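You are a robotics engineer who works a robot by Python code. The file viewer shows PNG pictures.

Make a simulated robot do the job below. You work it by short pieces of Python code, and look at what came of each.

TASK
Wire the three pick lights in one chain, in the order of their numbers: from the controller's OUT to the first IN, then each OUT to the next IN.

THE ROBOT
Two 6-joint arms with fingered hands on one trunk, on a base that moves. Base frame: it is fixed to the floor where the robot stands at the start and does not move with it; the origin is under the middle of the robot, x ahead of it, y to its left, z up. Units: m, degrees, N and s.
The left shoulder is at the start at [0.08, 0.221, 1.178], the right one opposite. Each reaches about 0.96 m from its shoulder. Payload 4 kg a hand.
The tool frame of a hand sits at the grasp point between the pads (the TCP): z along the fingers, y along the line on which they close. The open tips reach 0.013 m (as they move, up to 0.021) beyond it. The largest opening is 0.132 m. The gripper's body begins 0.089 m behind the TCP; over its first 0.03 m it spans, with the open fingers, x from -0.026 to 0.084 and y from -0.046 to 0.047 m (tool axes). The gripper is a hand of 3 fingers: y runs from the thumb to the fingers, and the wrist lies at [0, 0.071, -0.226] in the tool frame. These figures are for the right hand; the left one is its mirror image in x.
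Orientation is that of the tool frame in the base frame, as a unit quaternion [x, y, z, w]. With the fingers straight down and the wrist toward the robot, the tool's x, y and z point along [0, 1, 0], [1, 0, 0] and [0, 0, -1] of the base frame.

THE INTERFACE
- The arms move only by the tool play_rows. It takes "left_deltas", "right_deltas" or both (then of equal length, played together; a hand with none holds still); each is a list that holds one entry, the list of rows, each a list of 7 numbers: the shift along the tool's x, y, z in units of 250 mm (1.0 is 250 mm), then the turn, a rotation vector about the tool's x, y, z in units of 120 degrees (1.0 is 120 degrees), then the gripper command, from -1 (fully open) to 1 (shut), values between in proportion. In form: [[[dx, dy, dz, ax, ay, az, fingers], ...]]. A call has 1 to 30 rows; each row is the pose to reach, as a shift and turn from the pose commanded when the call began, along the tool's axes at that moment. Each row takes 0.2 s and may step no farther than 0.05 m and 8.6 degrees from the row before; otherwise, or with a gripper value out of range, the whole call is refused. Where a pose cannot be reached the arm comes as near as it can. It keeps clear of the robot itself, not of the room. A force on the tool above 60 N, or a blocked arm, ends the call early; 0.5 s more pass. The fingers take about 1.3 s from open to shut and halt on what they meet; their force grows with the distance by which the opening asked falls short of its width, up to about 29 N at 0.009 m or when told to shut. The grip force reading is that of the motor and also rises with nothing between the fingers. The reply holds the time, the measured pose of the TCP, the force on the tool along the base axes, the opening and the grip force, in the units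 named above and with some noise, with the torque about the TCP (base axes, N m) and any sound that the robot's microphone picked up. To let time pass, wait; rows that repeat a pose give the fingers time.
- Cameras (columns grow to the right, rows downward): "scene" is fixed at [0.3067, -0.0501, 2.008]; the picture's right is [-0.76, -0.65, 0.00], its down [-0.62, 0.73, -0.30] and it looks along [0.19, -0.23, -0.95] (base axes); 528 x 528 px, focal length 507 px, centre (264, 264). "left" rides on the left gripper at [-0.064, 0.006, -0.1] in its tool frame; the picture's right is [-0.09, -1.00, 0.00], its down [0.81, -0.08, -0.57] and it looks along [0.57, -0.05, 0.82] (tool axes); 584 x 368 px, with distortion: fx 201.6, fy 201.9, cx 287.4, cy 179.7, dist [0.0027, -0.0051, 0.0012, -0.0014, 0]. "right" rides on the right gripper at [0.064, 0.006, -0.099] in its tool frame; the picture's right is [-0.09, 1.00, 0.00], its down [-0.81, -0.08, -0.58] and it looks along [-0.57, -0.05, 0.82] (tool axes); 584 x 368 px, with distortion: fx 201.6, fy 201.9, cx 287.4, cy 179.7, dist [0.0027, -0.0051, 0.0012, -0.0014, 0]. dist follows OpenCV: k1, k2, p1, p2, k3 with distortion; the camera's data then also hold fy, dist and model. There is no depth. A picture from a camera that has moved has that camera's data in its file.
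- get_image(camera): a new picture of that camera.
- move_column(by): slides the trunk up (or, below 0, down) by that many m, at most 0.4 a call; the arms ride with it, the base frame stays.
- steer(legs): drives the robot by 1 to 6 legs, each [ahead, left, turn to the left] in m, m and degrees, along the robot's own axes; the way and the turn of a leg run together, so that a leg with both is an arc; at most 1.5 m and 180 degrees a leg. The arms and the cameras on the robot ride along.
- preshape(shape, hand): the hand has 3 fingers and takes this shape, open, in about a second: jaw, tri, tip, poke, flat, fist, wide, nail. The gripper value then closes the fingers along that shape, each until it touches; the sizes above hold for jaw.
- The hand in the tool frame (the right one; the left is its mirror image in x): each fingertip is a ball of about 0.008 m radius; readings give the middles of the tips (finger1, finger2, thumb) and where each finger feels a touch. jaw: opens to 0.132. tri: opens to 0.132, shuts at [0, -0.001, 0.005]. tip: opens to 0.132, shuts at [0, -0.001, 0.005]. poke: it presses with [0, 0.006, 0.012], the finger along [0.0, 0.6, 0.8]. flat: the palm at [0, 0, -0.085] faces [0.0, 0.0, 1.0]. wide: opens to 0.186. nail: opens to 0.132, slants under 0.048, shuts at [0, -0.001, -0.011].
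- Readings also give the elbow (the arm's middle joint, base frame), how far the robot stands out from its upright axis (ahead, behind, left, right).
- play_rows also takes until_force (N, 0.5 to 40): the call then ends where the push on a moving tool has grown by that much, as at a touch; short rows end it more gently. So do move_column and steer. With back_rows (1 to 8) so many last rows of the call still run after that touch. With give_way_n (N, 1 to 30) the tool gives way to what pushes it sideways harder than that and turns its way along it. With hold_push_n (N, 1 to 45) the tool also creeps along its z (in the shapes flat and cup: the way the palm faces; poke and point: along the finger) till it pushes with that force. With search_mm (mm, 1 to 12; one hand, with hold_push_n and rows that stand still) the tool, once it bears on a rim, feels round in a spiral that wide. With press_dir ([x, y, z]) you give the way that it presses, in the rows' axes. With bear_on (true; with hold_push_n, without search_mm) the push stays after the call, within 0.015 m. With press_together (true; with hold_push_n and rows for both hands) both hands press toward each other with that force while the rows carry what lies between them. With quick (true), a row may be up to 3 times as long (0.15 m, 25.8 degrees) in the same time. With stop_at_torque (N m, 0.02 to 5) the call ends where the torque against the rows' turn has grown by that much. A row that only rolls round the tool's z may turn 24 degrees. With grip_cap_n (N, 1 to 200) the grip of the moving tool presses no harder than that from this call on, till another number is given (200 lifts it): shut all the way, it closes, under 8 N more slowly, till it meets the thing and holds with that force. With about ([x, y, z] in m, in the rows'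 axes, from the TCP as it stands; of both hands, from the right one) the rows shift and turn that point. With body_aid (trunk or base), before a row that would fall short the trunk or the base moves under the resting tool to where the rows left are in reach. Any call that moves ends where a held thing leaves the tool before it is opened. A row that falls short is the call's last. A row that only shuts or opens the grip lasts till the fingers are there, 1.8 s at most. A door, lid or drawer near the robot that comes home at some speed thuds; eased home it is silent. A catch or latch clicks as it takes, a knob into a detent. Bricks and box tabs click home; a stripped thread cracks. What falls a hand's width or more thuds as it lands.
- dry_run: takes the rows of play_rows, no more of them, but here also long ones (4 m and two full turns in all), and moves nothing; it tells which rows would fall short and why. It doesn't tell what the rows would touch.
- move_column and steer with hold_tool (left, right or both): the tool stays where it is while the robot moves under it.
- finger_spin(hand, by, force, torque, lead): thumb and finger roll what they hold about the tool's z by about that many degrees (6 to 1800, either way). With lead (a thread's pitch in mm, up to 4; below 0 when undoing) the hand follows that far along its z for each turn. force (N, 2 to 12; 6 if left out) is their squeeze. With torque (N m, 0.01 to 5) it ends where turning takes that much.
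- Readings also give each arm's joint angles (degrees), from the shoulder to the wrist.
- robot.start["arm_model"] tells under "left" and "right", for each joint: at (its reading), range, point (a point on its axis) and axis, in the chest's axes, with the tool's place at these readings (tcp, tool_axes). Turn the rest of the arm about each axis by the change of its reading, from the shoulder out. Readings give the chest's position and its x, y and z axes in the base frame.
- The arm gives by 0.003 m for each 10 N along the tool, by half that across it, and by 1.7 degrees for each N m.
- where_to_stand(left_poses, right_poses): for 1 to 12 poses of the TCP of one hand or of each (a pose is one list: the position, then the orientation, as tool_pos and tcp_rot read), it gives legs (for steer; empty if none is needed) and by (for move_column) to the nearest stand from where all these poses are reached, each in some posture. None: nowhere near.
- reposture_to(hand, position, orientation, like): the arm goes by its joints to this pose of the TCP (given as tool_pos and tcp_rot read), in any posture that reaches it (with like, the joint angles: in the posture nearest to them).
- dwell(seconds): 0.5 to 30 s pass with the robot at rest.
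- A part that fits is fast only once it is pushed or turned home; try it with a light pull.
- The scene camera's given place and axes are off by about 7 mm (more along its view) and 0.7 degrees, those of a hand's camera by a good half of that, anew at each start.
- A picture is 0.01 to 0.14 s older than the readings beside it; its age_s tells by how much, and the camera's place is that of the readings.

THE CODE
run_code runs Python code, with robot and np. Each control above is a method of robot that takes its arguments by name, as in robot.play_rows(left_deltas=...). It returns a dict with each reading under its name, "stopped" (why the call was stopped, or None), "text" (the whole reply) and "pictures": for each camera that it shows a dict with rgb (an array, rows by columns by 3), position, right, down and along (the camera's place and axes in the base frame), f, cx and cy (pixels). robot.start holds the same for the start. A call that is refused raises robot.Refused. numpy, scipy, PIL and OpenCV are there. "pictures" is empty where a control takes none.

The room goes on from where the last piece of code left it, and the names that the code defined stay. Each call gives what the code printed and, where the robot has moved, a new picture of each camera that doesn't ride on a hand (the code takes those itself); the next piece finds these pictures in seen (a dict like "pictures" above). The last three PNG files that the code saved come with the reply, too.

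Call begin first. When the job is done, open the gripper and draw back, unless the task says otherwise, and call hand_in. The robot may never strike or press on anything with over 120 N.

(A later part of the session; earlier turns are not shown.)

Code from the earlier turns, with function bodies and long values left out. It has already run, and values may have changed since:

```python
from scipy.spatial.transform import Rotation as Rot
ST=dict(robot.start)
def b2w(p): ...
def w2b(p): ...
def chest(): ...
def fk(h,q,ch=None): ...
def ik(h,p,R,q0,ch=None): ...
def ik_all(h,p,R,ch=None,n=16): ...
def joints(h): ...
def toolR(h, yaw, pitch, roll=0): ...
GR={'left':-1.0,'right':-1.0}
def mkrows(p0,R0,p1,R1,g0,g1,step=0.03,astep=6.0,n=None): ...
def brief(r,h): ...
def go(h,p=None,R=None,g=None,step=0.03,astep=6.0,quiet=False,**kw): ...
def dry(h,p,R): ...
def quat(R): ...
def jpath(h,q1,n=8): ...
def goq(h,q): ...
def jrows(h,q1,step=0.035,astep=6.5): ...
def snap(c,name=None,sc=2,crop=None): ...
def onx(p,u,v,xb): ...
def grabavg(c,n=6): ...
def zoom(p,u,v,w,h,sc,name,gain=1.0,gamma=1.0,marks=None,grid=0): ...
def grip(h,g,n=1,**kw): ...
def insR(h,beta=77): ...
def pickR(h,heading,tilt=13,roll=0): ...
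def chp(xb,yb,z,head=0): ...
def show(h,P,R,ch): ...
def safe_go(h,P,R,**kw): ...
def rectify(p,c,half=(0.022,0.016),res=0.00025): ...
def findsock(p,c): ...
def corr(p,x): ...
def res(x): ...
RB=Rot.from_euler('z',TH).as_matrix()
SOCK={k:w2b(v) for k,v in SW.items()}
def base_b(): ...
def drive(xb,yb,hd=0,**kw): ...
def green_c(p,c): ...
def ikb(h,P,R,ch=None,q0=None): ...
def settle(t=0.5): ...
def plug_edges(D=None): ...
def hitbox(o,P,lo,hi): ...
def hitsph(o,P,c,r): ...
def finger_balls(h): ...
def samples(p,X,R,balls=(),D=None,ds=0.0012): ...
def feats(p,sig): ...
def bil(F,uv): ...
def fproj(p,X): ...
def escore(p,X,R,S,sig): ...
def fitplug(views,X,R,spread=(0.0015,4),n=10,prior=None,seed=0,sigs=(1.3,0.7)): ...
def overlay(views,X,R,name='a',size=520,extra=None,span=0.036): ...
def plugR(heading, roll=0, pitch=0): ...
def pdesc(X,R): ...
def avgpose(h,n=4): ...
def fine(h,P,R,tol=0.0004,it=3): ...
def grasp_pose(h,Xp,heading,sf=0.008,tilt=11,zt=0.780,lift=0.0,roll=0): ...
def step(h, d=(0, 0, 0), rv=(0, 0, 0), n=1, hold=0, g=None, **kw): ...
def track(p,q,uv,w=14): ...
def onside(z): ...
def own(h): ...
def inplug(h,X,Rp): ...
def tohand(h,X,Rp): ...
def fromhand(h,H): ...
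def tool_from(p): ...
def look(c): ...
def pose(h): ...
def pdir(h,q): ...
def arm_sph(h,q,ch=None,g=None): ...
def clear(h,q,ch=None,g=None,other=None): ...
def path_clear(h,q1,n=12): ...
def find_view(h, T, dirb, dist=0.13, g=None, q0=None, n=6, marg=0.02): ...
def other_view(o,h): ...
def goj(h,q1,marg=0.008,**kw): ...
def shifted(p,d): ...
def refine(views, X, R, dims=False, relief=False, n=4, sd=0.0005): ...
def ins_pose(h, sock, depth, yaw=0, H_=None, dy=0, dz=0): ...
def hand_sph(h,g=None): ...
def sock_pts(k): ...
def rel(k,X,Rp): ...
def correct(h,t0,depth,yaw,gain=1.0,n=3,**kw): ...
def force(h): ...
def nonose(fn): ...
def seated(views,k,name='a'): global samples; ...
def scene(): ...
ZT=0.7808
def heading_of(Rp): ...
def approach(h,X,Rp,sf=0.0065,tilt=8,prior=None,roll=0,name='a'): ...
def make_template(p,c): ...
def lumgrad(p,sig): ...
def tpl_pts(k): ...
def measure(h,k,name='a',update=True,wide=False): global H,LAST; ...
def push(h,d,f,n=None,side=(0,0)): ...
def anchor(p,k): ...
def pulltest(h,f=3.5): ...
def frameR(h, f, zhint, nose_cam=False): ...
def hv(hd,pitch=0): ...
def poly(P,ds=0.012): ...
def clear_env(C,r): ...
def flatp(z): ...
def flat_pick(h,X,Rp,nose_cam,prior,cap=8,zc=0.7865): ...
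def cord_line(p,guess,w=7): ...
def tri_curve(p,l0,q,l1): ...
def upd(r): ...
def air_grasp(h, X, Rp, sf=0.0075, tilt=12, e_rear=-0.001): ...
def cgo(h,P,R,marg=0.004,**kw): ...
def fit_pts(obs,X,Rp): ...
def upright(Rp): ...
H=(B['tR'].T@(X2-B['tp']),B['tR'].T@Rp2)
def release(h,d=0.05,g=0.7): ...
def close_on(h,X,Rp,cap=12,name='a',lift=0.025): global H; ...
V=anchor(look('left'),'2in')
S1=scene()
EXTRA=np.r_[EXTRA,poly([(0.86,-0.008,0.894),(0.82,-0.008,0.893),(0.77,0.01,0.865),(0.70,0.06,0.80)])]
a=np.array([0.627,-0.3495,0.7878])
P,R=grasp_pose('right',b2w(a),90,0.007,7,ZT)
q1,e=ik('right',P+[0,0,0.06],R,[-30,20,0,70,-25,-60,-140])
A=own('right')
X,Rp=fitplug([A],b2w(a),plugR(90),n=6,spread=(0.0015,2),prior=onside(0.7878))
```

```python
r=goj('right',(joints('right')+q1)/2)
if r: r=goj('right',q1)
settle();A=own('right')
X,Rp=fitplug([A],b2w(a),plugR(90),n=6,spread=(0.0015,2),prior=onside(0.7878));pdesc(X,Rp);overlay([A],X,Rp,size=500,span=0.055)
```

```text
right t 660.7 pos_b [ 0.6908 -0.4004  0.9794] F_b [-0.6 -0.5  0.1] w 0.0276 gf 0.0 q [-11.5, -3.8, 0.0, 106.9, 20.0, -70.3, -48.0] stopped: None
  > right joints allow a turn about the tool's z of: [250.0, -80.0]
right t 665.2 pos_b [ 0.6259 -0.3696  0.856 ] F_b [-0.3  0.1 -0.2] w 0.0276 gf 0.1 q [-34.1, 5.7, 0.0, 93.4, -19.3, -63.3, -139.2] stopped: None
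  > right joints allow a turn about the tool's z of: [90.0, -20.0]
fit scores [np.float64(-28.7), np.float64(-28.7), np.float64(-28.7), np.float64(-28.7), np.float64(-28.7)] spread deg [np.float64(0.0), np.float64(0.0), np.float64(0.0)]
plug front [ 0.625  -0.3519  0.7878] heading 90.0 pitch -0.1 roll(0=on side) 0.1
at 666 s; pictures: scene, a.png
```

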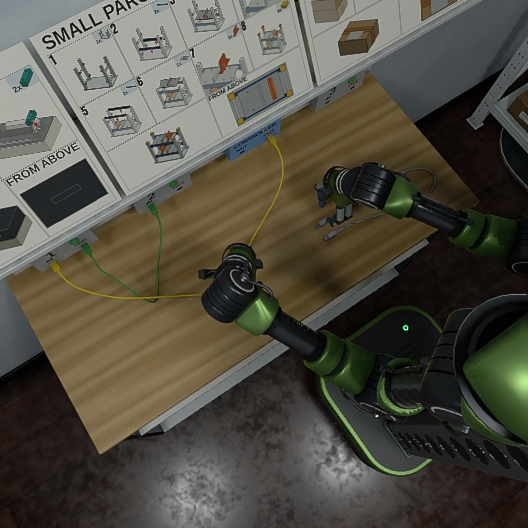

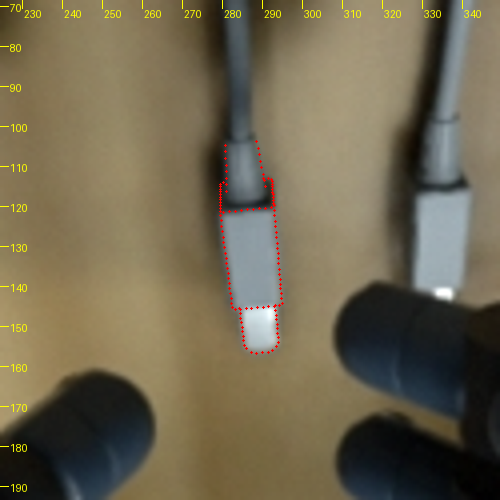

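```python
def approach(h,X,Rp,sf=0.0065,tilt=8,prior=None,roll=0,name='a',yoff=0.0):
    prior=prior or onside(ZT+0.007)
    def gp(lift):
        P,R=grasp_pose(h,X,heading_of(Rp),sf,tilt,ZT,lift=lift,roll=roll);return P+R[:,1]*yoff,R
    if safe_go(h,*gp(0.02),quiet=True) is None: return
    settle();A=own(h);X,Rp=fitplug([A],X,Rp,n=3,spread=(0.0007,2),prior=prior);pdesc(X,Rp)
    go(h,*gp(0.004),step=0.004,quiet=True,until_force=3);settle()
    A=own(h);X,Rp=fitplug([A],X,Rp,n=3,spread=(0.0007,2),prior=prior);pdesc(X,Rp);print(ST.get(h+'_touch'))
    go(h,*gp(0.003),quiet=True)
    r=step(h,(0,0,-0.006),n=8,until_force=2);settle();print(r['stopped'],ST.get(h+'_touch'),w2b(ST[h+'_wrist_force']).round(1))
    A=own(h);X,Rp=fitplug([A],X,Rp,n=3,spread=(0.0007,2),prior=prior);pdesc(X,Rp);inplug(h,X,Rp);overlay([A],X,Rp,size=450,name=name,span=0.05)
    return X,Rp
grip('right',0.7)
X,Rp=approach('right',X,Rp,sf=0.0065,tilt=7,yoff=-0.0012)
```

```text
right g 0.7 w 0.0193 gf 0.1 tips [[0.0119, 0.0166, 0.0048], [-0.0125, 0.0166, 0.0054], [-0.0004, -0.0163, 0.0038]] F [-1.   0.2  0. ] None []
fit scores [np.float64(-31.9), np.float64(-31.9), np.float64(-31.9)] spread deg [np.float64(0.0), np.float64(0.0)]
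plug front [ 0.6266 -0.3522  0.7878] heading 89.8 pitch 0.0 roll(0=on side) 0.1
fit scores [np.float64(-33.0), np.float64(-33.0), np.float64(-33.0)] spread deg [np.float64(0.0), np.float64(0.0)]
plug front [ 0.6259 -0.3514  0.7878] heading 89.9 pitch 0.0 roll(0=on side) 0.1
None
stopped in row 5 (right hand): the force on the tool changed by as much as was asked; the commanded pose now lies on the row's line, as far along as the tool got None [0.4 0.6 0.2]
fit scores [np.float64(-33.0), np.float64(-33.0), np.float64(-33.0)] spread deg [np.float64(0.1), np.float64(0.0)]
plug front [ 0.6262 -0.3508  0.7878] heading 89.8 pitch 0.1 roll(0=on side) 0.1
tips in plug frame (mm; fwd, wide, thin) [[-31.1, 2.5, -17.4], [-7.3, 3.7, -16.9], [-19.2, 4.9, 20.1]]
at 673 s; pictures: scene, a.png
```

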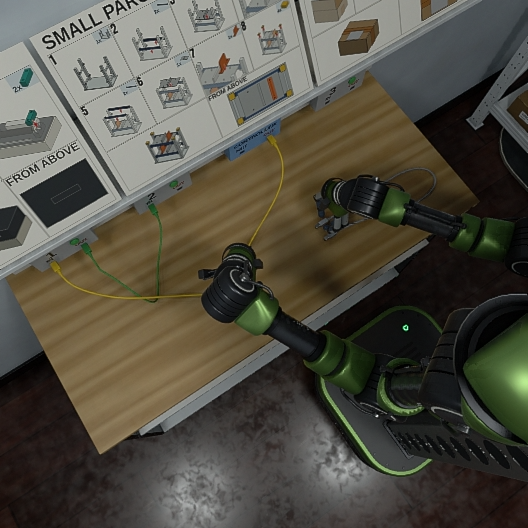

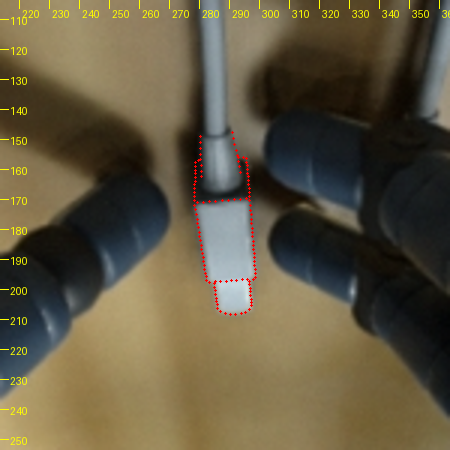

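```python
step('right',w2b(Rp[:,0])*0.001+[0,0,-0.0016]);print(force('right'),ST.get('right_touch'));inplug('right',X,Rp)
if force('right')[2]<2.5: step('right',(0,0,-0.001));print(force('right'),ST.get('right_touch'))
close_on('right',X,Rp,lift=0.04)
```

```text
[-0.9 -1.2  3.4] [[0.0165, 0.0168, 0.0136], None, None]
tips in plug frame (mm; fwd, wide, thin) [[-31.1, 0.9, -18.4], [-7.2, 2.0, -17.9], [-19.2, 3.2, 19.1]]
right g 1.0 w 0.0068 gf 6.7 tips [[0.0118, 0.0116, 0.0053], [-0.0119, 0.0123, 0.0063], [-0.0007, -0.0121, 0.0036]] F [-0.7 -0.1  2.6] None ['right_touch: [[0.0139, 0.0075, 0.0102], [-0.0109, 0.0058, 0.0052], [-0.0008, -0.0048, 0.0043]]']
right g 1.0 w 0.0069 gf 12.0 tips [[0.0107, 0.0111, 0.0047], [-0.0124, 0.012, 0.0055], [0.0, -0.0102, 0.0032]] F [-0.6 -0.4  3.1] None ['right_touch: [[0.0128, 0.0074, 0.0081], [-0.0111, 0.0062, 0.0045], [-0.0007, -0.0049, 0.0034]]']
fit scores [np.float64(-28.0), np.float64(-27.8), np.float64(-27.7), np.float64(-27.5), np.float64(-27.1)] spread deg [np.float64(1.5), np.float64(0.4), np.float64(0.8)]
plug front [ 0.6269 -0.3519  0.7878] heading 82.9 pitch 0.2 roll(0=on side) 4.3
tips in plug frame (mm; fwd, wide, thin) [[-29.2, 0.6, -8.6], [-6.5, 2.2, -12.4], [-16.3, 4.8, 11.0]]
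None [[0.0121, 0.006, 0.0056], [-0.0109, 0.0056, 0.0054], [-0.0008, -0.005, 0.0039]] 0.0063 12.2
at 679 s; pictures: scene, a.png
```

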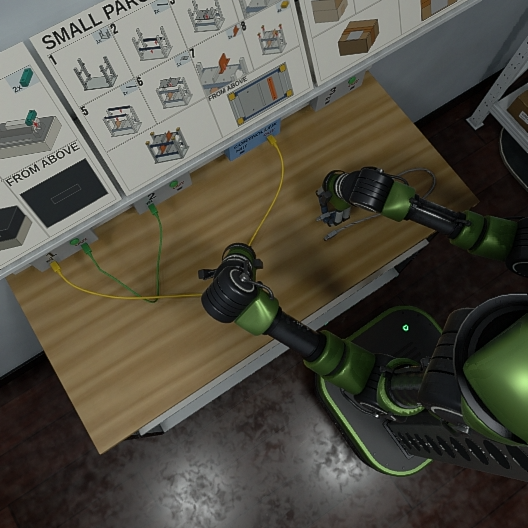

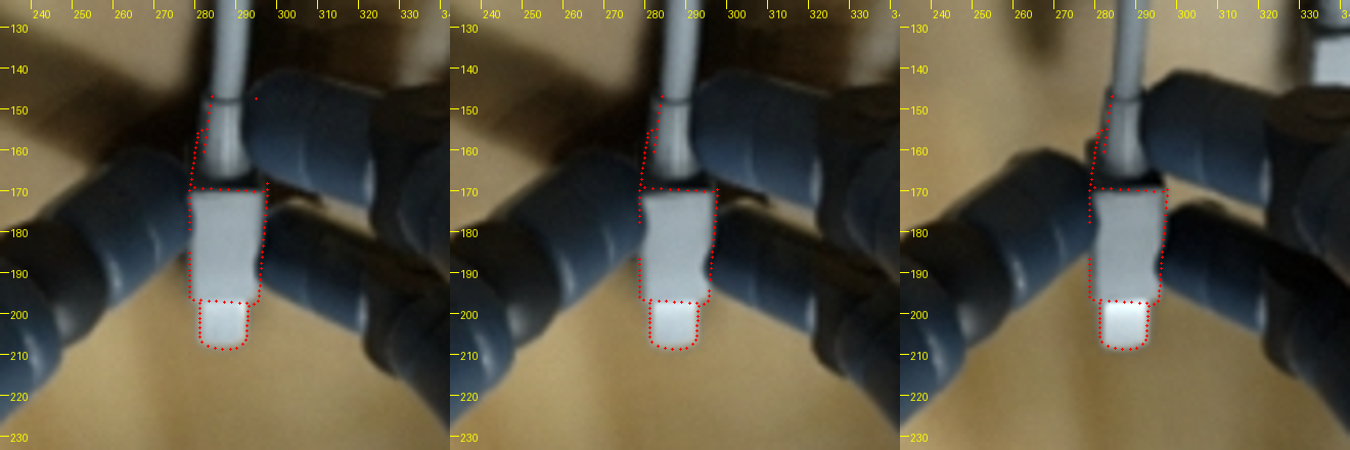

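```python
step('left',(0,0.12,0.03),n=5)
q,e=ikb('right',(0.64,-0.31,0.92),pickR('right',45,7,50));print(q.round(0),e)
r=goj('right',q,step=0.02,astep=4)
if r:
    drive(0.13,-0.22,hold_tool='right')
    q,e=ikb('right',(0.69,-0.18,0.95),pickR('right',5,7,88));print(q.round(0),e)
    r=goj('right',q,step=0.02,astep=4)
settle();A=own('right');overlay([A],*fromhand('right',H),size=400,span=0.036)
```

```text
[ -23.   26.    0.   70.   11.  -95. -105.] 1.500362464478235e-08
NOT MOVED, clearance [0.0007 0.274 ]
at 685 s; pictures: scene, a.png
```

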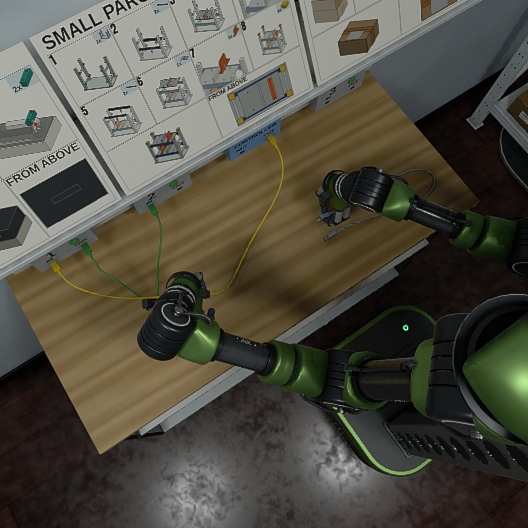

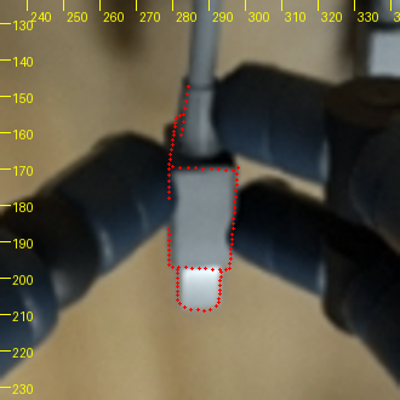

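```python
for P_,hd,ro in[((0.60,-0.32,0.89),25,35),((0.60,-0.32,0.89),10,50),((0.58,-0.30,0.90),30,45)]:
    q,e=ikb('right',P_,pickR('right',hd,7,ro));print(P_,hd,ro,q.round(0),round(e,4),path_clear('right',q))
q,e=ikb('right',(0.60,-0.32,0.89),pickR('right',10,7,50))
r=goj('right',q,step=0.02,astep=4)
if r:
    drive(0.13,-0.20,hold_tool='right')
    q,e=ikb('right',(0.68,-0.17,0.95),pickR('right',0,7,88));print(q.round(0),e)
    r=goj('right',q,step=0.02,astep=4)
settle();A=own('right');overlay([A],*fromhand('right',H),size=400,span=0.036)
```

```text
(0.6, -0.32, 0.89) 25 35 [-30.  13.   0.  90.  -6. -98. -80.] 0.0 [0.0425 0.2746]
(0.6, -0.32, 0.89) 10 50 [-25.   7.   0.  93.   8. -92. -68.] 0.0 [0.0408 0.2773]
(0.58, -0.3, 0.9) 30 45 [-29.  12.   0.  89.   5. -96. -85.] 0.0 [0.0419 0.2635]
right t 693.1 pos_b [ 0.5993 -0.319   0.8893] F_b [-0.1 -0.4 -1.3] w 0.0063 gf 12.2 q [-25.2, 6.3, 0.0, 94.0, 7.7, -92.0, -68.0] stopped: None
  > right joints allow a turn about the tool's z of: [60.0, -90.0]
base (array([ 0.126 , -0.1931]), 1.1499999999999986) None stands out [0.509, 0.29, 0.57, 0.308] chest z 1.4313
[ -2.  10.   0.  80.  48. -82. -84.] 2.859242429074878e-10
right t 700.4 pos_b [ 0.6787 -0.1715  0.9518] F_b [-0.4  0.1  0. ] w 0.0062 gf 11.9 q [-1.5, 9.1, 0.0, 81.0, 47.3, -82.7, -83.6] stopped: None
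  > right joints allow a turn about the tool's z of: [70.0, -70.0]
at 701 s; pictures: scene, a.png
```

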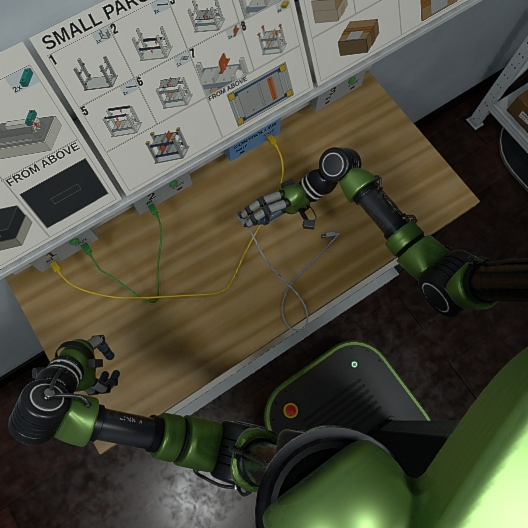

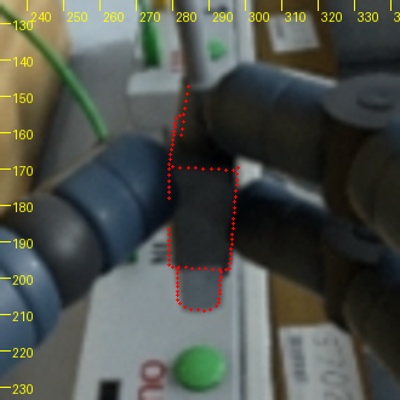

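```python
import inspect
S=scene()
from PIL import Image
Image.fromarray(S['rgb']).resize((1056,1056),Image.LANCZOS).save('s.png')
print(pose('right'),joints('right'))
print(pose('left'),joints('left'))
print(EXTRA.keys() if hasattr(EXTRA,'keys') else len(EXTRA))
print(H)
```

```text
(array([ 0.6043, -0.3561,  0.9504]), array([[-0.9161,  0.0113,  0.4007],
       [ 0.4008,  0.0379,  0.9154],
       [-0.0048,  0.9992, -0.0393]])) [ -1.5   9.2   0.   80.8  47.3 -82.6 -83.7]
(array([0.605 , 0.0685, 0.9916]), array([[-0.7051, -0.7042, -0.0833],
       [-0.6819,  0.7056, -0.1925],
       [ 0.1943, -0.0789, -0.9778]])) [  42.9    9.4    0.   110.4 -131.7  106.7  -48.8]
67
(array([-0.017 , -0.0009,  0.0092]), array([[-0.9859, -0.108 ,  0.1277],
       [-0.1202, -0.0738, -0.99  ],
       [ 0.1164, -0.9914,  0.0598]]))
at 701 s; pictures: s.png
```

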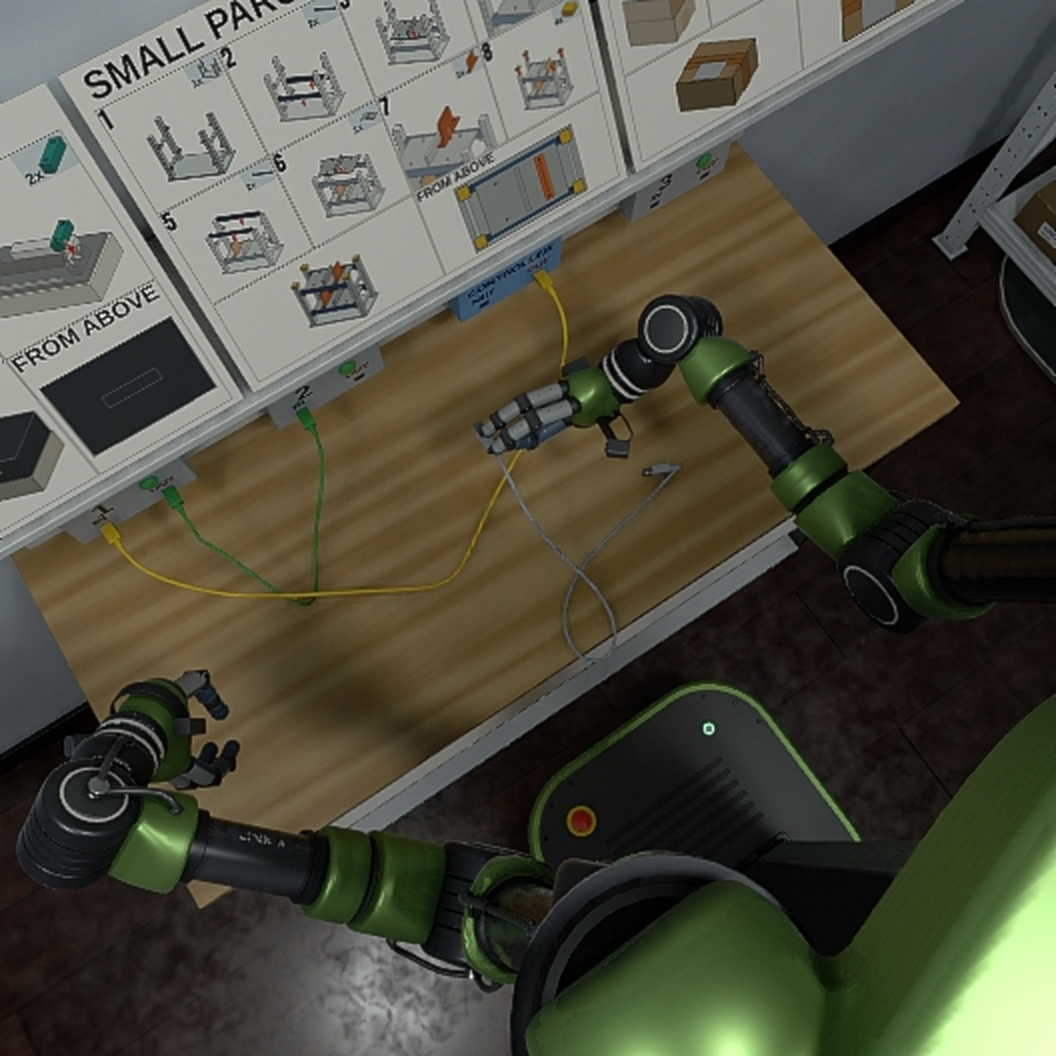

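```python
print({k:type(v) for k,v in ST.items()})
print(GR)
P,R=ins_pose('right','2out',0.0125)
print(w2b(P),R)
print(clear('right',joints('right')))
print(EXTRA[:3])
```

```text
{'stopped': <class 'NoneType'>, 'text': <class 'str'>, 'clock': <class 'float'>, 'left_tool_pos': <class 'list'>, 'left_tcp_rot': <class 'list'>, 'left_wrist_force': <class 'list'>, 'left_ft_torque': <class 'list'>, 'left_gripper_width': <class 'float'>, 'left_finger_force': <class 'float'>, 'left_shape': <class 'str'>, 'left_fingertips': <class 'list'>, 'left_joint angles': <class 'list'>, 'left_elbow': <class 'list'>, 'right_tool_pos': <class 'list'>, 'right_tcp_rot': <class 'list'>, 'right_wrist_force': <class 'list'>, 'right_ft_torque': <class 'list'>, 'right_gripper_width': <class 'float'>, 'right_finger_force': <class 'float'>, 'right_shape': <class 'str'>, 'right_fingertips': <class 'list'>, 'right_joint angles': <class 'list'>, 'right_elbow': <class 'list'>, 'trunk travel left (down, up)': <class 'list'>, 'robot x, y, heading': <class 'list'>, 'stands out': <class 'list'>, 'chest position': <class 'list'>, 'chest axes': <class 'list'>, 'pictures': <class 'dict'>, 'arm_model': <class 'dict'>, "left joints allow a turn about the tool's z of": <class 'list'>, "right joints allow a turn about the tool's z of": <class 'list'>, 'left_mean force': <class 'list'>, 'right_mean force': <class 'list'>, 'left_touch': <class 'NoneType'>, 'stopped in row 6 (left hand)': <class 'str'>, 'heard': <class 'str'>, 'stopped in row 4 (left hand)': <class 'str'>, 'left hand out of reach, approached as far as the arm can': <class 'str'>, 'stopped in row 8 (left hand)': <class 'str'>, 'stopped in row 5 (right hand)': <class 'str'>, 'right_touch': <class 'list'>, 'right hand out of reach, approached as far as the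 arm can': <class 'str'>, 'stopped in row 9 (right hand)': <class 'str'>, 'stopped in row 11 (right hand)': <class 'str'>, 'stopped in row 6 (right hand)': <class 'str'>}
{'left': 0.7, 'right': 1.0}
[ 0.8432 -0.0952  0.8932] [[-0.915  -0.0944  0.3923]
 [ 0.3828  0.1048  0.9179]
 [-0.1277  0.99   -0.0598]]
(np.float64(0.08316075472017191), np.float64(0.3641670119312647))
[[ 0.86   -0.3485  0.894 ]
 [ 0.8467 -0.3483  0.8937]
 [ 0.8333 -0.3482  0.8933]]
at 701 s; pictures: none, as the robot has not moved
```

```python
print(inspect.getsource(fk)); 
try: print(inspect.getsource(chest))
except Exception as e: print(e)
print(ST['chest position'],ST['chest axes'],base_b(),ST['trunk travel left (down, up)'])
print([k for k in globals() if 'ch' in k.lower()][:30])
```

```text
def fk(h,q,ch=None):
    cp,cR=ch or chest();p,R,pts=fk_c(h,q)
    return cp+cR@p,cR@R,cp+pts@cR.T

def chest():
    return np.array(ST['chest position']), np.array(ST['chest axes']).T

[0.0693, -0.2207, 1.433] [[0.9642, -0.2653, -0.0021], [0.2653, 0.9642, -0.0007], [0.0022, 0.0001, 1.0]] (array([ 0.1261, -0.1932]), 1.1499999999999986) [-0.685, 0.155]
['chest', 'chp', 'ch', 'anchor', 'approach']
at 701 s; pictures: none, as the robot has not moved
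```

```python
h='right'
cp,cR=chest();bb=base_b()[0]
for yb in (-0.193,-0.12,-0.05):
  for cz in (1.43,1.35,1.29,1.24):
    ch=(cp+b2w((0.13-bb[0],yb-bb[1],0))+[0,0,cz-cp[2]],cR)
    out=[]
    for d,dz in((-0.07,0.035),(-0.03,0),(0.0125,0)):
        P,R=ins_pose(h,'2out',d,dz=dz);q,e=ik(h,P,R,joints(h),ch);out.append((q.round(0),round(e,4),np.round(clear(h,q,ch),3)))
    print(yb,cz,out[0],out[2])
```

```text
-0.193 1.43 (array([-10.,  25.,   0.,  56.,  47., -66., -90.]), np.float64(0.0), array([0.069, 0.327])) (array([  -9.,   47.,    0.,   12.,   55.,  -51., -109.]), np.float64(0.0277), array([0.016, 0.361]))
-0.193 1.35 (array([-10.,  22.,   0.,  73.,  43., -77., -79.]), np.float64(0.0), array([0.069, 0.317])) (array([ -8.,  43.,   0.,  33.,  49., -64., -96.]), np.float64(0.0), array([-0.002,  0.36 ]))
-0.193 1.29 (array([-10.,  23.,   0.,  82.,  42., -84., -73.]), np.float64(0.0), array([0.069, 0.321])) (array([ -8.,  38.,   0.,  51.,  45., -73., -85.]), np.float64(0.0), array([-0.002,  0.358]))
-0.193 1.24 (array([-10.,  25.,   0.,  88.,  42., -89., -68.]), np.float64(0.0), array([0.069, 0.332])) (array([ -8.,  38.,   0.,  60.,  43., -79., -79.]), np.float64(0.0), array([-0.002,  0.358]))
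-0.12 1.43 (array([ -2.,  23.,   0.,  59.,  47., -73., -95.]), np.float64(0.0), array([0.069, 0.366])) (array([  -2.,   47.,    0.,   12.,   55.,  -56., -114.]), np.float64(0.0224), array([0.012, 0.379]))
-0.12 1.35 (array([ -2.,  21.,   0.,  75.,  45., -83., -85.]), np.float64(0.0), array([0.069, 0.365])) (array([ -1.,  40.,   0.,  38.,  48., -70., -99.]), np.float64(0.0), array([-0.002,  0.375]))
-0.12 1.29 (array([ -2.,  22.,   0.,  84.,  45., -89., -78.]), np.float64(0.0), array([0.069, 0.366])) (array([ -1.,  36.,   0.,  54.,  46., -79., -89.]), np.float64(0.0), array([-0.002,  0.373]))
-0.12 1.24 (array([ -2.,  23.,   0.,  90.,  45., -95., -72.]), np.float64(0.0), array([0.069, 0.366])) (array([ -1.,  36.,   0.,  63.,  45., -85., -83.]), np.float64(0.0), array([-0.002,  0.373]))
-0.05 1.43 (array([   6.,   23.,    0.,   58.,   48.,  -78., -101.]), np.float64(0.0), array([0.069, 0.378])) (array([   5.,   47.,    0.,   12.,   53.,  -61., -117.]), np.float64(0.0229), array([0.012, 0.396]))
-0.05 1.35 (array([  6.,  21.,   0.,  75.,  46., -88., -90.]), np.float64(0.0), array([0.069, 0.377])) (array([   5.,   40.,    0.,   37.,   48.,  -75., -104.]), np.float64(0.0), array([-0.002,  0.391]))
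-0.05 1.29 (array([  6.,  22.,   0.,  84.,  47., -95., -83.]), np.float64(0.0), array([0.069, 0.377])) (array([  5.,  37.,   0.,  54.,  47., -84., -94.]), np.float64(0.0), array([-0.002,  0.387]))
-0.05 1.24 (array([   6.,   24.,    0.,   90.,   47., -100.,  -78.]), np.float64(0.0), array([0.069, 0.379])) (array([  5.,  36.,   0.,  63.,  46., -90., -88.]), np.float64(0.0), array([-0.002,  0.387]))
at 701 s; pictures: none, as the robot has not moved
```

```python
ch=(cp+b2w((0.13-bb[0],-0.12-bb[1],0))+[0,0,1.28-cp[2]],cR)
P,R=ins_pose(h,'2out',0.0125);q,e=ik(h,P,R,joints(h),ch)
C,r=arm_sph(h,q,ch)
for i in range(len(C)):
    c=clear_env(C[i:i+1],r[i:i+1])
    if c<0.03: print(i,C[i].round(3),r[i],round(c,4))
```

```text
0 [ 0.831 -0.088  0.899] 0.009 0.0213
1 [ 0.827 -0.103  0.919] 0.009 0.0255
2 [ 0.823 -0.118  0.939] 0.013 0.0257
3 [ 0.821 -0.137  0.936] 0.013 0.0274
4 [ 0.819 -0.156  0.933] 0.013 0.0292
6 [ 0.855 -0.091  0.902] 0.009 -0.0023
7 [ 0.85  -0.106  0.922] 0.009 0.0019
8 [ 0.846 -0.121  0.942] 0.013 0.0021
9 [ 0.845 -0.14   0.939] 0.013 0.0038
10 [ 0.843 -0.159  0.936] 0.013 0.0055
11 [ 0.841 -0.178  0.934] 0.013 0.0073
12 [ 0.845 -0.091  0.885] 0.009 0.0076
13 [ 0.845 -0.109  0.867] 0.009 0.0105
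14 [ 0.845 -0.126  0.849] 0.013 0.0197
15 [ 0.843 -0.145  0.854] 0.013 0.017
16 [ 0.84  -0.163  0.859] 0.013 0.0152
17 [ 0.837 -0.182  0.865] 0.013 0.0144
18 [ 0.833 -0.206  0.88 ] 0.029 -0.0005
19 [ 0.828 -0.203  0.92 ] 0.029 0.0043
22 [ 0.825 -0.238  0.917] 0.034 0.0028
23 [ 0.818 -0.266  0.943] 0.034 0.0093
24 [ 0.808 -0.314  0.977] 0.045 0.0079
at 701 s; pictures: none, as the robot has not moved
```

```python
h='right'
r=upd(robot.move_column(by=-0.15,hold_tool='both'));brief(r,h)
r=drive(0.13,-0.12,hold_tool='right');brief(r,h)
P,R=ins_pose(h,'2out',-0.07,dz=0.035)
r=cgo(h,P,R,step=0.02,until_force=8)
settle()
S=scene();Image.fromarray(S['rgb']).resize((1056,1056),Image.LANCZOS).save('s.png')
A=own(h);overlay([A],*fromhand(h,H),size=500,name='a',span=0.05)
```

```text
right t 702.6 pos_b [ 0.68   -0.1712  0.9508] F_b [-0.2  0.6 -0.4] w 0.0062 gf 11.8 q [-1.5, 9.2, 0.0, 93.3, 46.7, -91.0, -74.6] stopped: None
  > left hand out of reach, approached as far as the arm can: row 1
base (array([ 0.1311, -0.1169]), 0.8499999999999996) None stands out [0.57, 0.29, 0.566, 0.339] chest z 1.3604
right t 704.8 pos_b [ 0.6799 -0.17    0.9504] F_b [-0.  -0.3 -0.1] w 0.0062 gf 11.5 q [8.1, 8.9, 0.0, 93.5, 48.4, -97.9, -80.9] stopped: None
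right t 709.7 pos_b [ 0.7587 -0.095   0.9301] F_b [ 0.4 -0.1 -0.9] w 0.0062 gf 12.1 q [-1.5, 20.1, 0.0, 75.1, 45.5, -82.2, -85.5] stopped: None
  > right joints allow a turn about the tool's z of: [80.0, -70.0]
at 710 s; pictures: scene, s.png, a.png
```

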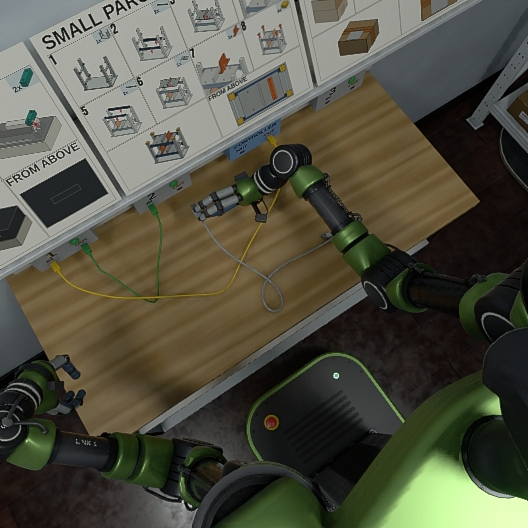

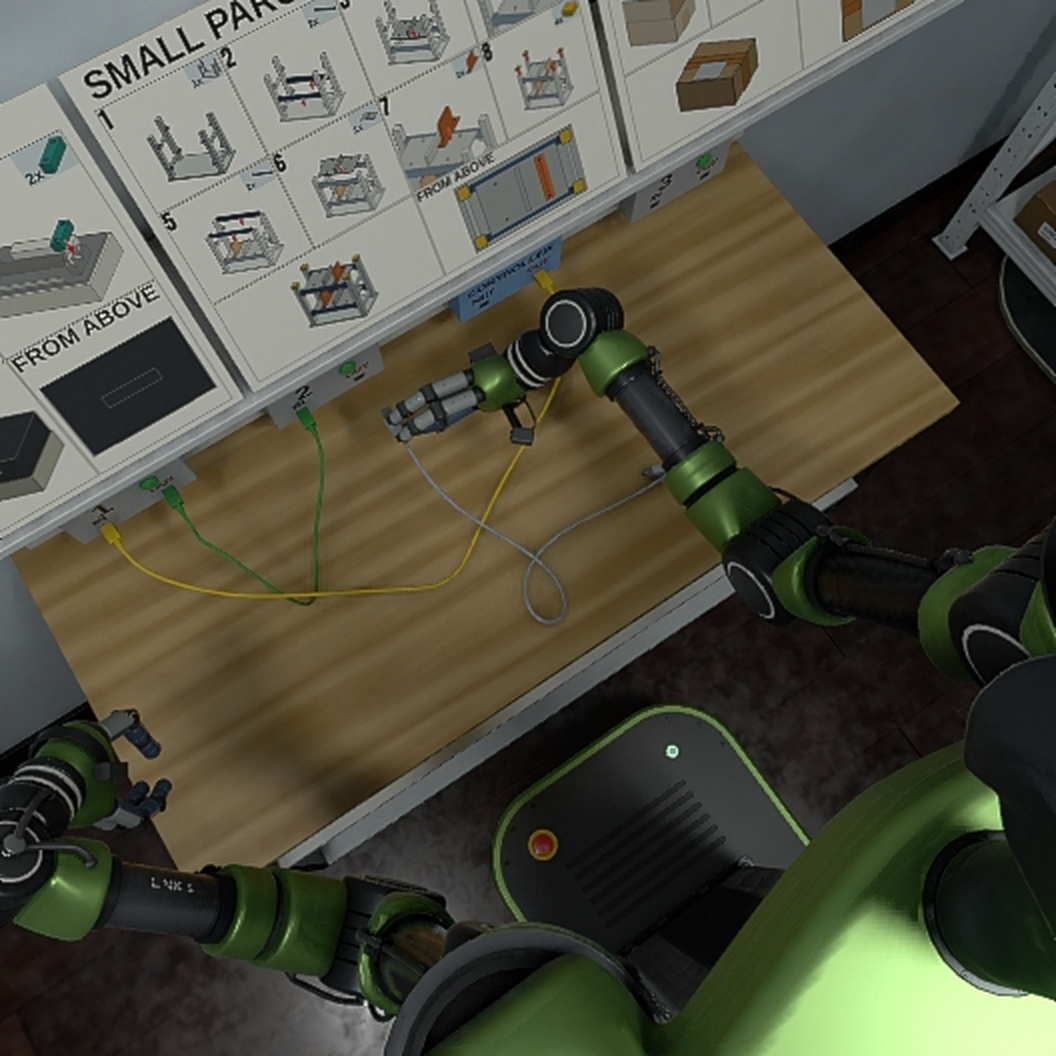

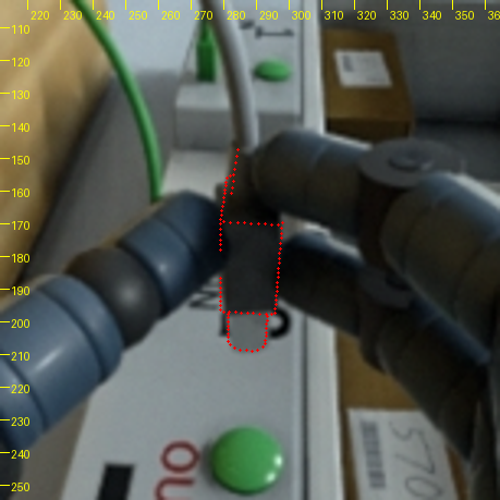

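```python
print(w2b(pose('left')[0]),joints('left'),clear('left',joints('left')))
r=upd(robot.move_column(by=-0.07,hold_tool='right'));brief(r,h);print(ST['chest position'])
P,R=ins_pose(h,'2out',-0.03)
r=cgo(h,P,R,step=0.01,until_force=6)
qv=find_view('left',SOCK['2out']+[-0.02,0,0],(-0.35,0.45,0.85),0.13,n=10)
```

```text
[0.5649 0.3116 0.9914] [  42.9   15.     0.   116.7 -128.3  114.4  -39.1] (np.float64(0.14486630732376313), np.float64(0.37623352622927114))
right t 712.0 pos_b [ 0.7583 -0.0947  0.9298] F_b [ 0.9 -0.6  0.8] w 0.0062 gf 12.4 q [-1.5, 20.9, 0.0, 85.3, 44.9, -89.9, -77.6] stopped: None
[0.0954, -0.1509, 1.2928]
right t 714.7 pos_b [ 0.804  -0.0938  0.8932] F_b [-1.   0.3 -0.9] w 0.0062 gf 11.7 q [-1.4, 27.6, 0.0, 69.1, 45.2, -83.2, -84.8] stopped: None
  > right joints allow a turn about the tool's z of: [70.0, -70.0]
view [  -4.   22.    0.  101. -133.   97.  -85.] cost 0.86 cam rel [-0.057  0.077  0.141] clear [0.024 0.03 ] path [0.024 0.03 ]
at 715 s; pictures: scene
```

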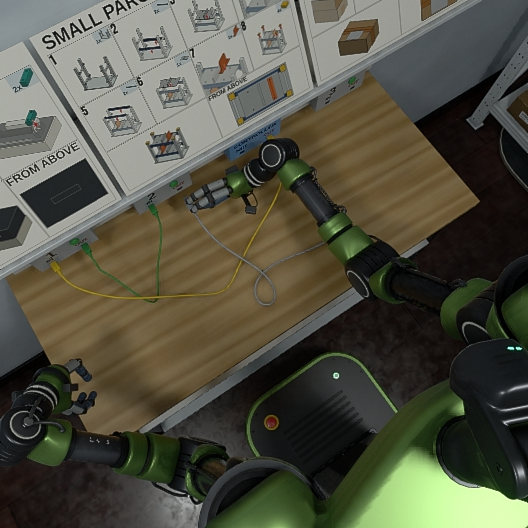

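```python
print(w2b(fk('left',qv)[0]))
r=goj('left',qv)
t0=measure(h,'2out',wide=True)
V=look('left');Image.fromarray(V['rgb']).resize((1168,736),Image.LANCZOS).save('v.png')
print(H)
```

```text
[ 0.7694 -0.0259  0.9174]
left t 718.5 pos_b [ 0.7689 -0.0286  0.9174] F_b [ 0.3 -0.1 -0.3] w 0.0185 gf 0.2 q [-4.6, 21.4, 0.0, 102.5, -132.8, 97.1, -84.4] stopped: None
  > left joints allow a turn about the tool's z of: [30.0, -70.0]
  anchor right [-0.1 -0.1 -0.4] score 72
  anchor left [ 0.9  0.9 -0.2] score 74
by own camera:  tip-socket mm (depth,left,up) [-27.92   0.15   1.15] yaw 0.2 pitch 0.3 roll -0.1
fit scores [np.float64(-60.5), np.float64(-60.1), np.float64(-60.1), np.float64(-60.0), np.float64(-56.3)] spread deg [np.float64(0.1), np.float64(0.1), np.float64(0.1)]
refine -55.0 view shifts px [ 0.1 -0.1] 
by both:  tip-socket mm (depth,left,up) [-26.16  -0.11   1.03] yaw -3.7 pitch 2.6 roll -11.6
(array([-0.0186, -0.0017,  0.0101]), array([[-0.9953, -0.0576,  0.0779],
       [-0.0851,  0.1352, -0.9872],
       [ 0.0463, -0.9891, -0.1394]]))
at 719 s; pictures: scene, a.png, v.png
```

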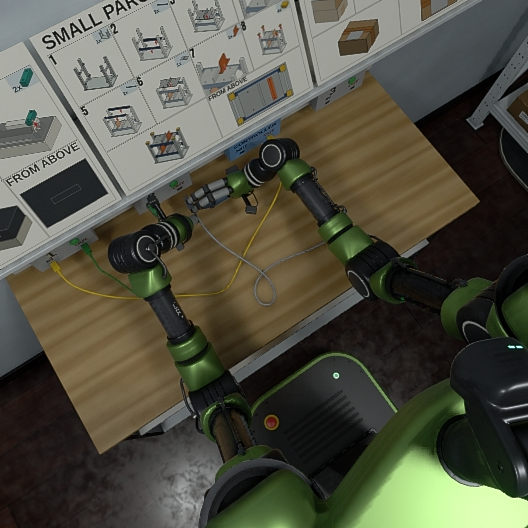

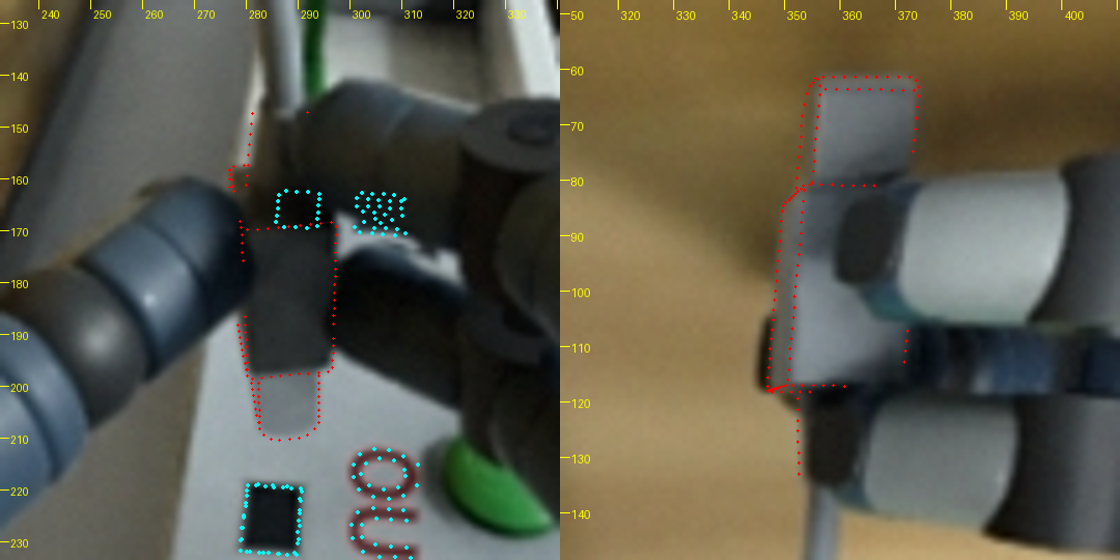

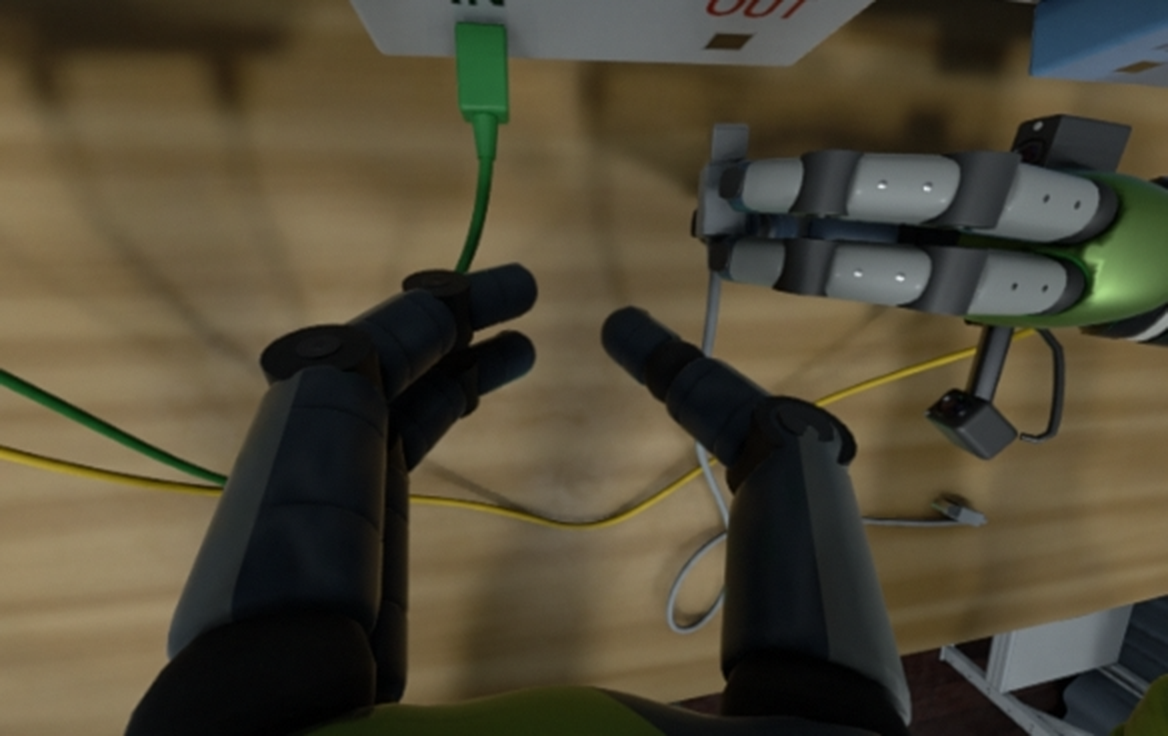

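```python
def inspose2(h,k,depth,yaw=0,roll=0,pitch=0):
    P,R=ins_pose(h,k,depth,yaw)
    tip=b2w(SOCK[k]+[depth,0,0]);Q=Rot.from_rotvec(RB[:,0]*np.radians(roll)).as_matrix()
    return tip+Q@(P-tip),Q@R
for roll in (0,-3,-6,-9):
  for yaw in (0,-4):
    P,R=inspose2(h,'2out',0.0125,yaw,roll);q,e=ik(h,P,R,joints(h));C,r=arm_sph(h,q)
    print(roll,yaw,q.round(0),'wrist',C[24].round(3),[(i,round(clear_env(C[i:i+1],r[i:i+1]),4)) for i in range(len(C)) if clear_env(C[i:i+1],r[i:i+1])<0.006])
vs,X,Rp=LAST
ims=[]
for p,(u,v) in zip(vs,[(288,185),(365,95)]):
    zoom(p,u,v,70,90,8,'z',gain=1.8,gamma=0.9);ims.append(np.array(Image.open('z.png' )))
Image.fromarray(np.hstack(ims)).save('z.png')
```

```text
0 0 [   0.   43.    0.   34.   60.  -77. -103.] wrist [ 0.825 -0.33   0.931] [(6, np.float64(-0.0012)), (7, np.float64(0.0012)), (8, np.float64(-0.0004)), (9, np.float64(0.0001)), (10, np.float64(0.0007)), (11, np.float64(0.0012)), (18, np.float64(0.0015)), (19, np.float64(-0.0029)), (22, np.float64(-0.0067)), (23, np.float64(-0.0032)), (24, np.float64(-0.0092))]
0 -4 [ -0.  38.   0.  44.  59. -76. -97.] wrist [ 0.809 -0.326  0.931] [(6, np.float64(-0.0008)), (7, np.float64(0.0029)), (8, np.float64(0.0026)), (9, np.float64(0.0044)), (19, np.float64(0.0055)), (22, np.float64(0.004)), (24, np.float64(-0.0055))]
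-3 0 [  0.  42.   0.  39.  56. -79. -99.] wrist [ 0.825 -0.328  0.944] [(6, np.float64(-0.0012)), (7, np.float64(0.0012)), (8, np.float64(-0.0004)), (9, np.float64(0.0001)), (10, np.float64(0.0007)), (11, np.float64(0.0012)), (18, np.float64(-0.0022)), (19, np.float64(-0.0029)), (22, np.float64(-0.0067)), (23, np.float64(-0.0032)), (24, np.float64(-0.0092))]
-3 -4 [ -0.  37.   0.  47.  56. -77. -94.] wrist [ 0.809 -0.324  0.944] [(6, np.float64(-0.0008)), (7, np.float64(0.0029)), (8, np.float64(0.0026)), (9, np.float64(0.0044)), (18, np.float64(0.0049)), (19, np.float64(0.0055)), (22, np.float64(0.004))]
-6 0 [ -0.  41.   0.  43.  53. -80. -97.] wrist [ 0.825 -0.325  0.956] [(6, np.float64(-0.0012)), (7, np.float64(0.0012)), (8, np.float64(-0.0004)), (9, np.float64(0.0001)), (10, np.float64(0.0007)), (11, np.float64(0.0012)), (18, np.float64(-0.0049)), (19, np.float64(-0.0029)), (22, np.float64(-0.0067)), (23, np.float64(-0.0032)), (24, np.float64(-0.0092))]
-6 -4 [ -1.  36.   0.  50.  52. -78. -91.] wrist [ 0.809 -0.321  0.956] [(6, np.float64(-0.0008)), (7, np.float64(0.0029)), (8, np.float64(0.0026)), (9, np.float64(0.0044)), (18, np.float64(0.0028)), (19, np.float64(0.0055)), (22, np.float64(0.004))]
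-9 0 [ -1.  40.   0.  46.  49. -81. -94.] wrist [ 0.825 -0.321  0.969] [(6, np.float64(-0.0012)), (7, np.float64(0.0012)), (8, np.float64(-0.0004)), (9, np.float64(0.0001)), (10, np.float64(0.0007)), (11, np.float64(0.0012)), (18, np.float64(-0.0062)), (19, np.float64(-0.0029)), (22, np.float64(-0.0067)), (23, np.float64(-0.0032)), (24, np.float64(-0.0092))]
-9 -4 [ -1.  36.   0.  53.  49. -79. -89.] wrist [ 0.809 -0.317  0.968] [(6, np.float64(-0.0008)), (7, np.float64(0.0029)), (8, np.float64(0.0026)), (9, np.float64(0.0044)), (18, np.float64(0.0018)), (19, np.float64(0.0055)), (22, np.float64(0.004))]
z origin 253 140 scale 8
z origin 330 50 scale 8
at 719 s; pictures: z.png
```

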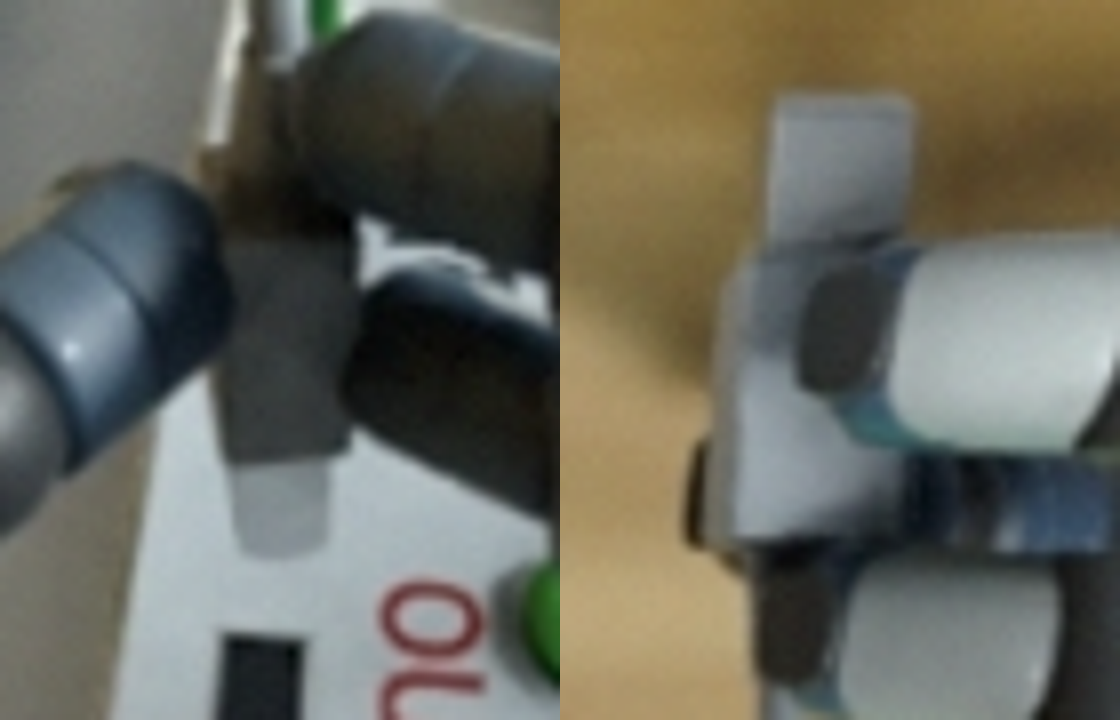

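```python
tip,e=t0;e2=e.copy();e2[0]=e[0]+4.5
r=correct(h,(tip,e2),-0.012,-4,n=6,until_force=5);brief(r,h)
t0=measure(h,'2out',wide=True)
print(H, clear(h,joints(h)))
```

```text
right t 720.7 pos_b [ 0.8164 -0.0968  0.8921] F_b [-0.3 -0.2 -0.8] w 0.0062 gf 12.0 q [-0.4, 30.6, 0.0, 59.8, 52.9, -80.6, -88.0] stopped: None
  > right joints allow a turn about the tool's z of: [50.0, -70.0]
  anchor right [-0.6  0.3  1.9] score 62
  anchor left [0.6 1.2 0.3] score 80
by own camera:  tip-socket mm (depth,left,up) [-13.08  -1.82   0.24] yaw -4.3 pitch -0.5 roll -4.6
fit scores [np.float64(-59.2), np.float64(-59.2), np.float64(-59.2), np.float64(-59.0), np.float64(-59.0)] spread deg [np.float64(0.1), np.float64(0.0), np.float64(0.1)]
refine -55.3 view shifts px [ 0.1 -0.1] 
by both:  tip-socket mm (depth,left,up) [-12.86  -1.39   0.4 ] yaw -4.3 pitch -0.9 roll -3.6
(array([-0.0188, -0.0015,  0.0106]), array([[-0.9947, -0.0565,  0.0861],
       [-0.0923,  0.1174, -0.9888],
       [ 0.0458, -0.9915, -0.1219]])) (np.float64(0.021566924157782837), np.float64(0.04060983357500425))
at 721 s; pictures: scene, a.png
```

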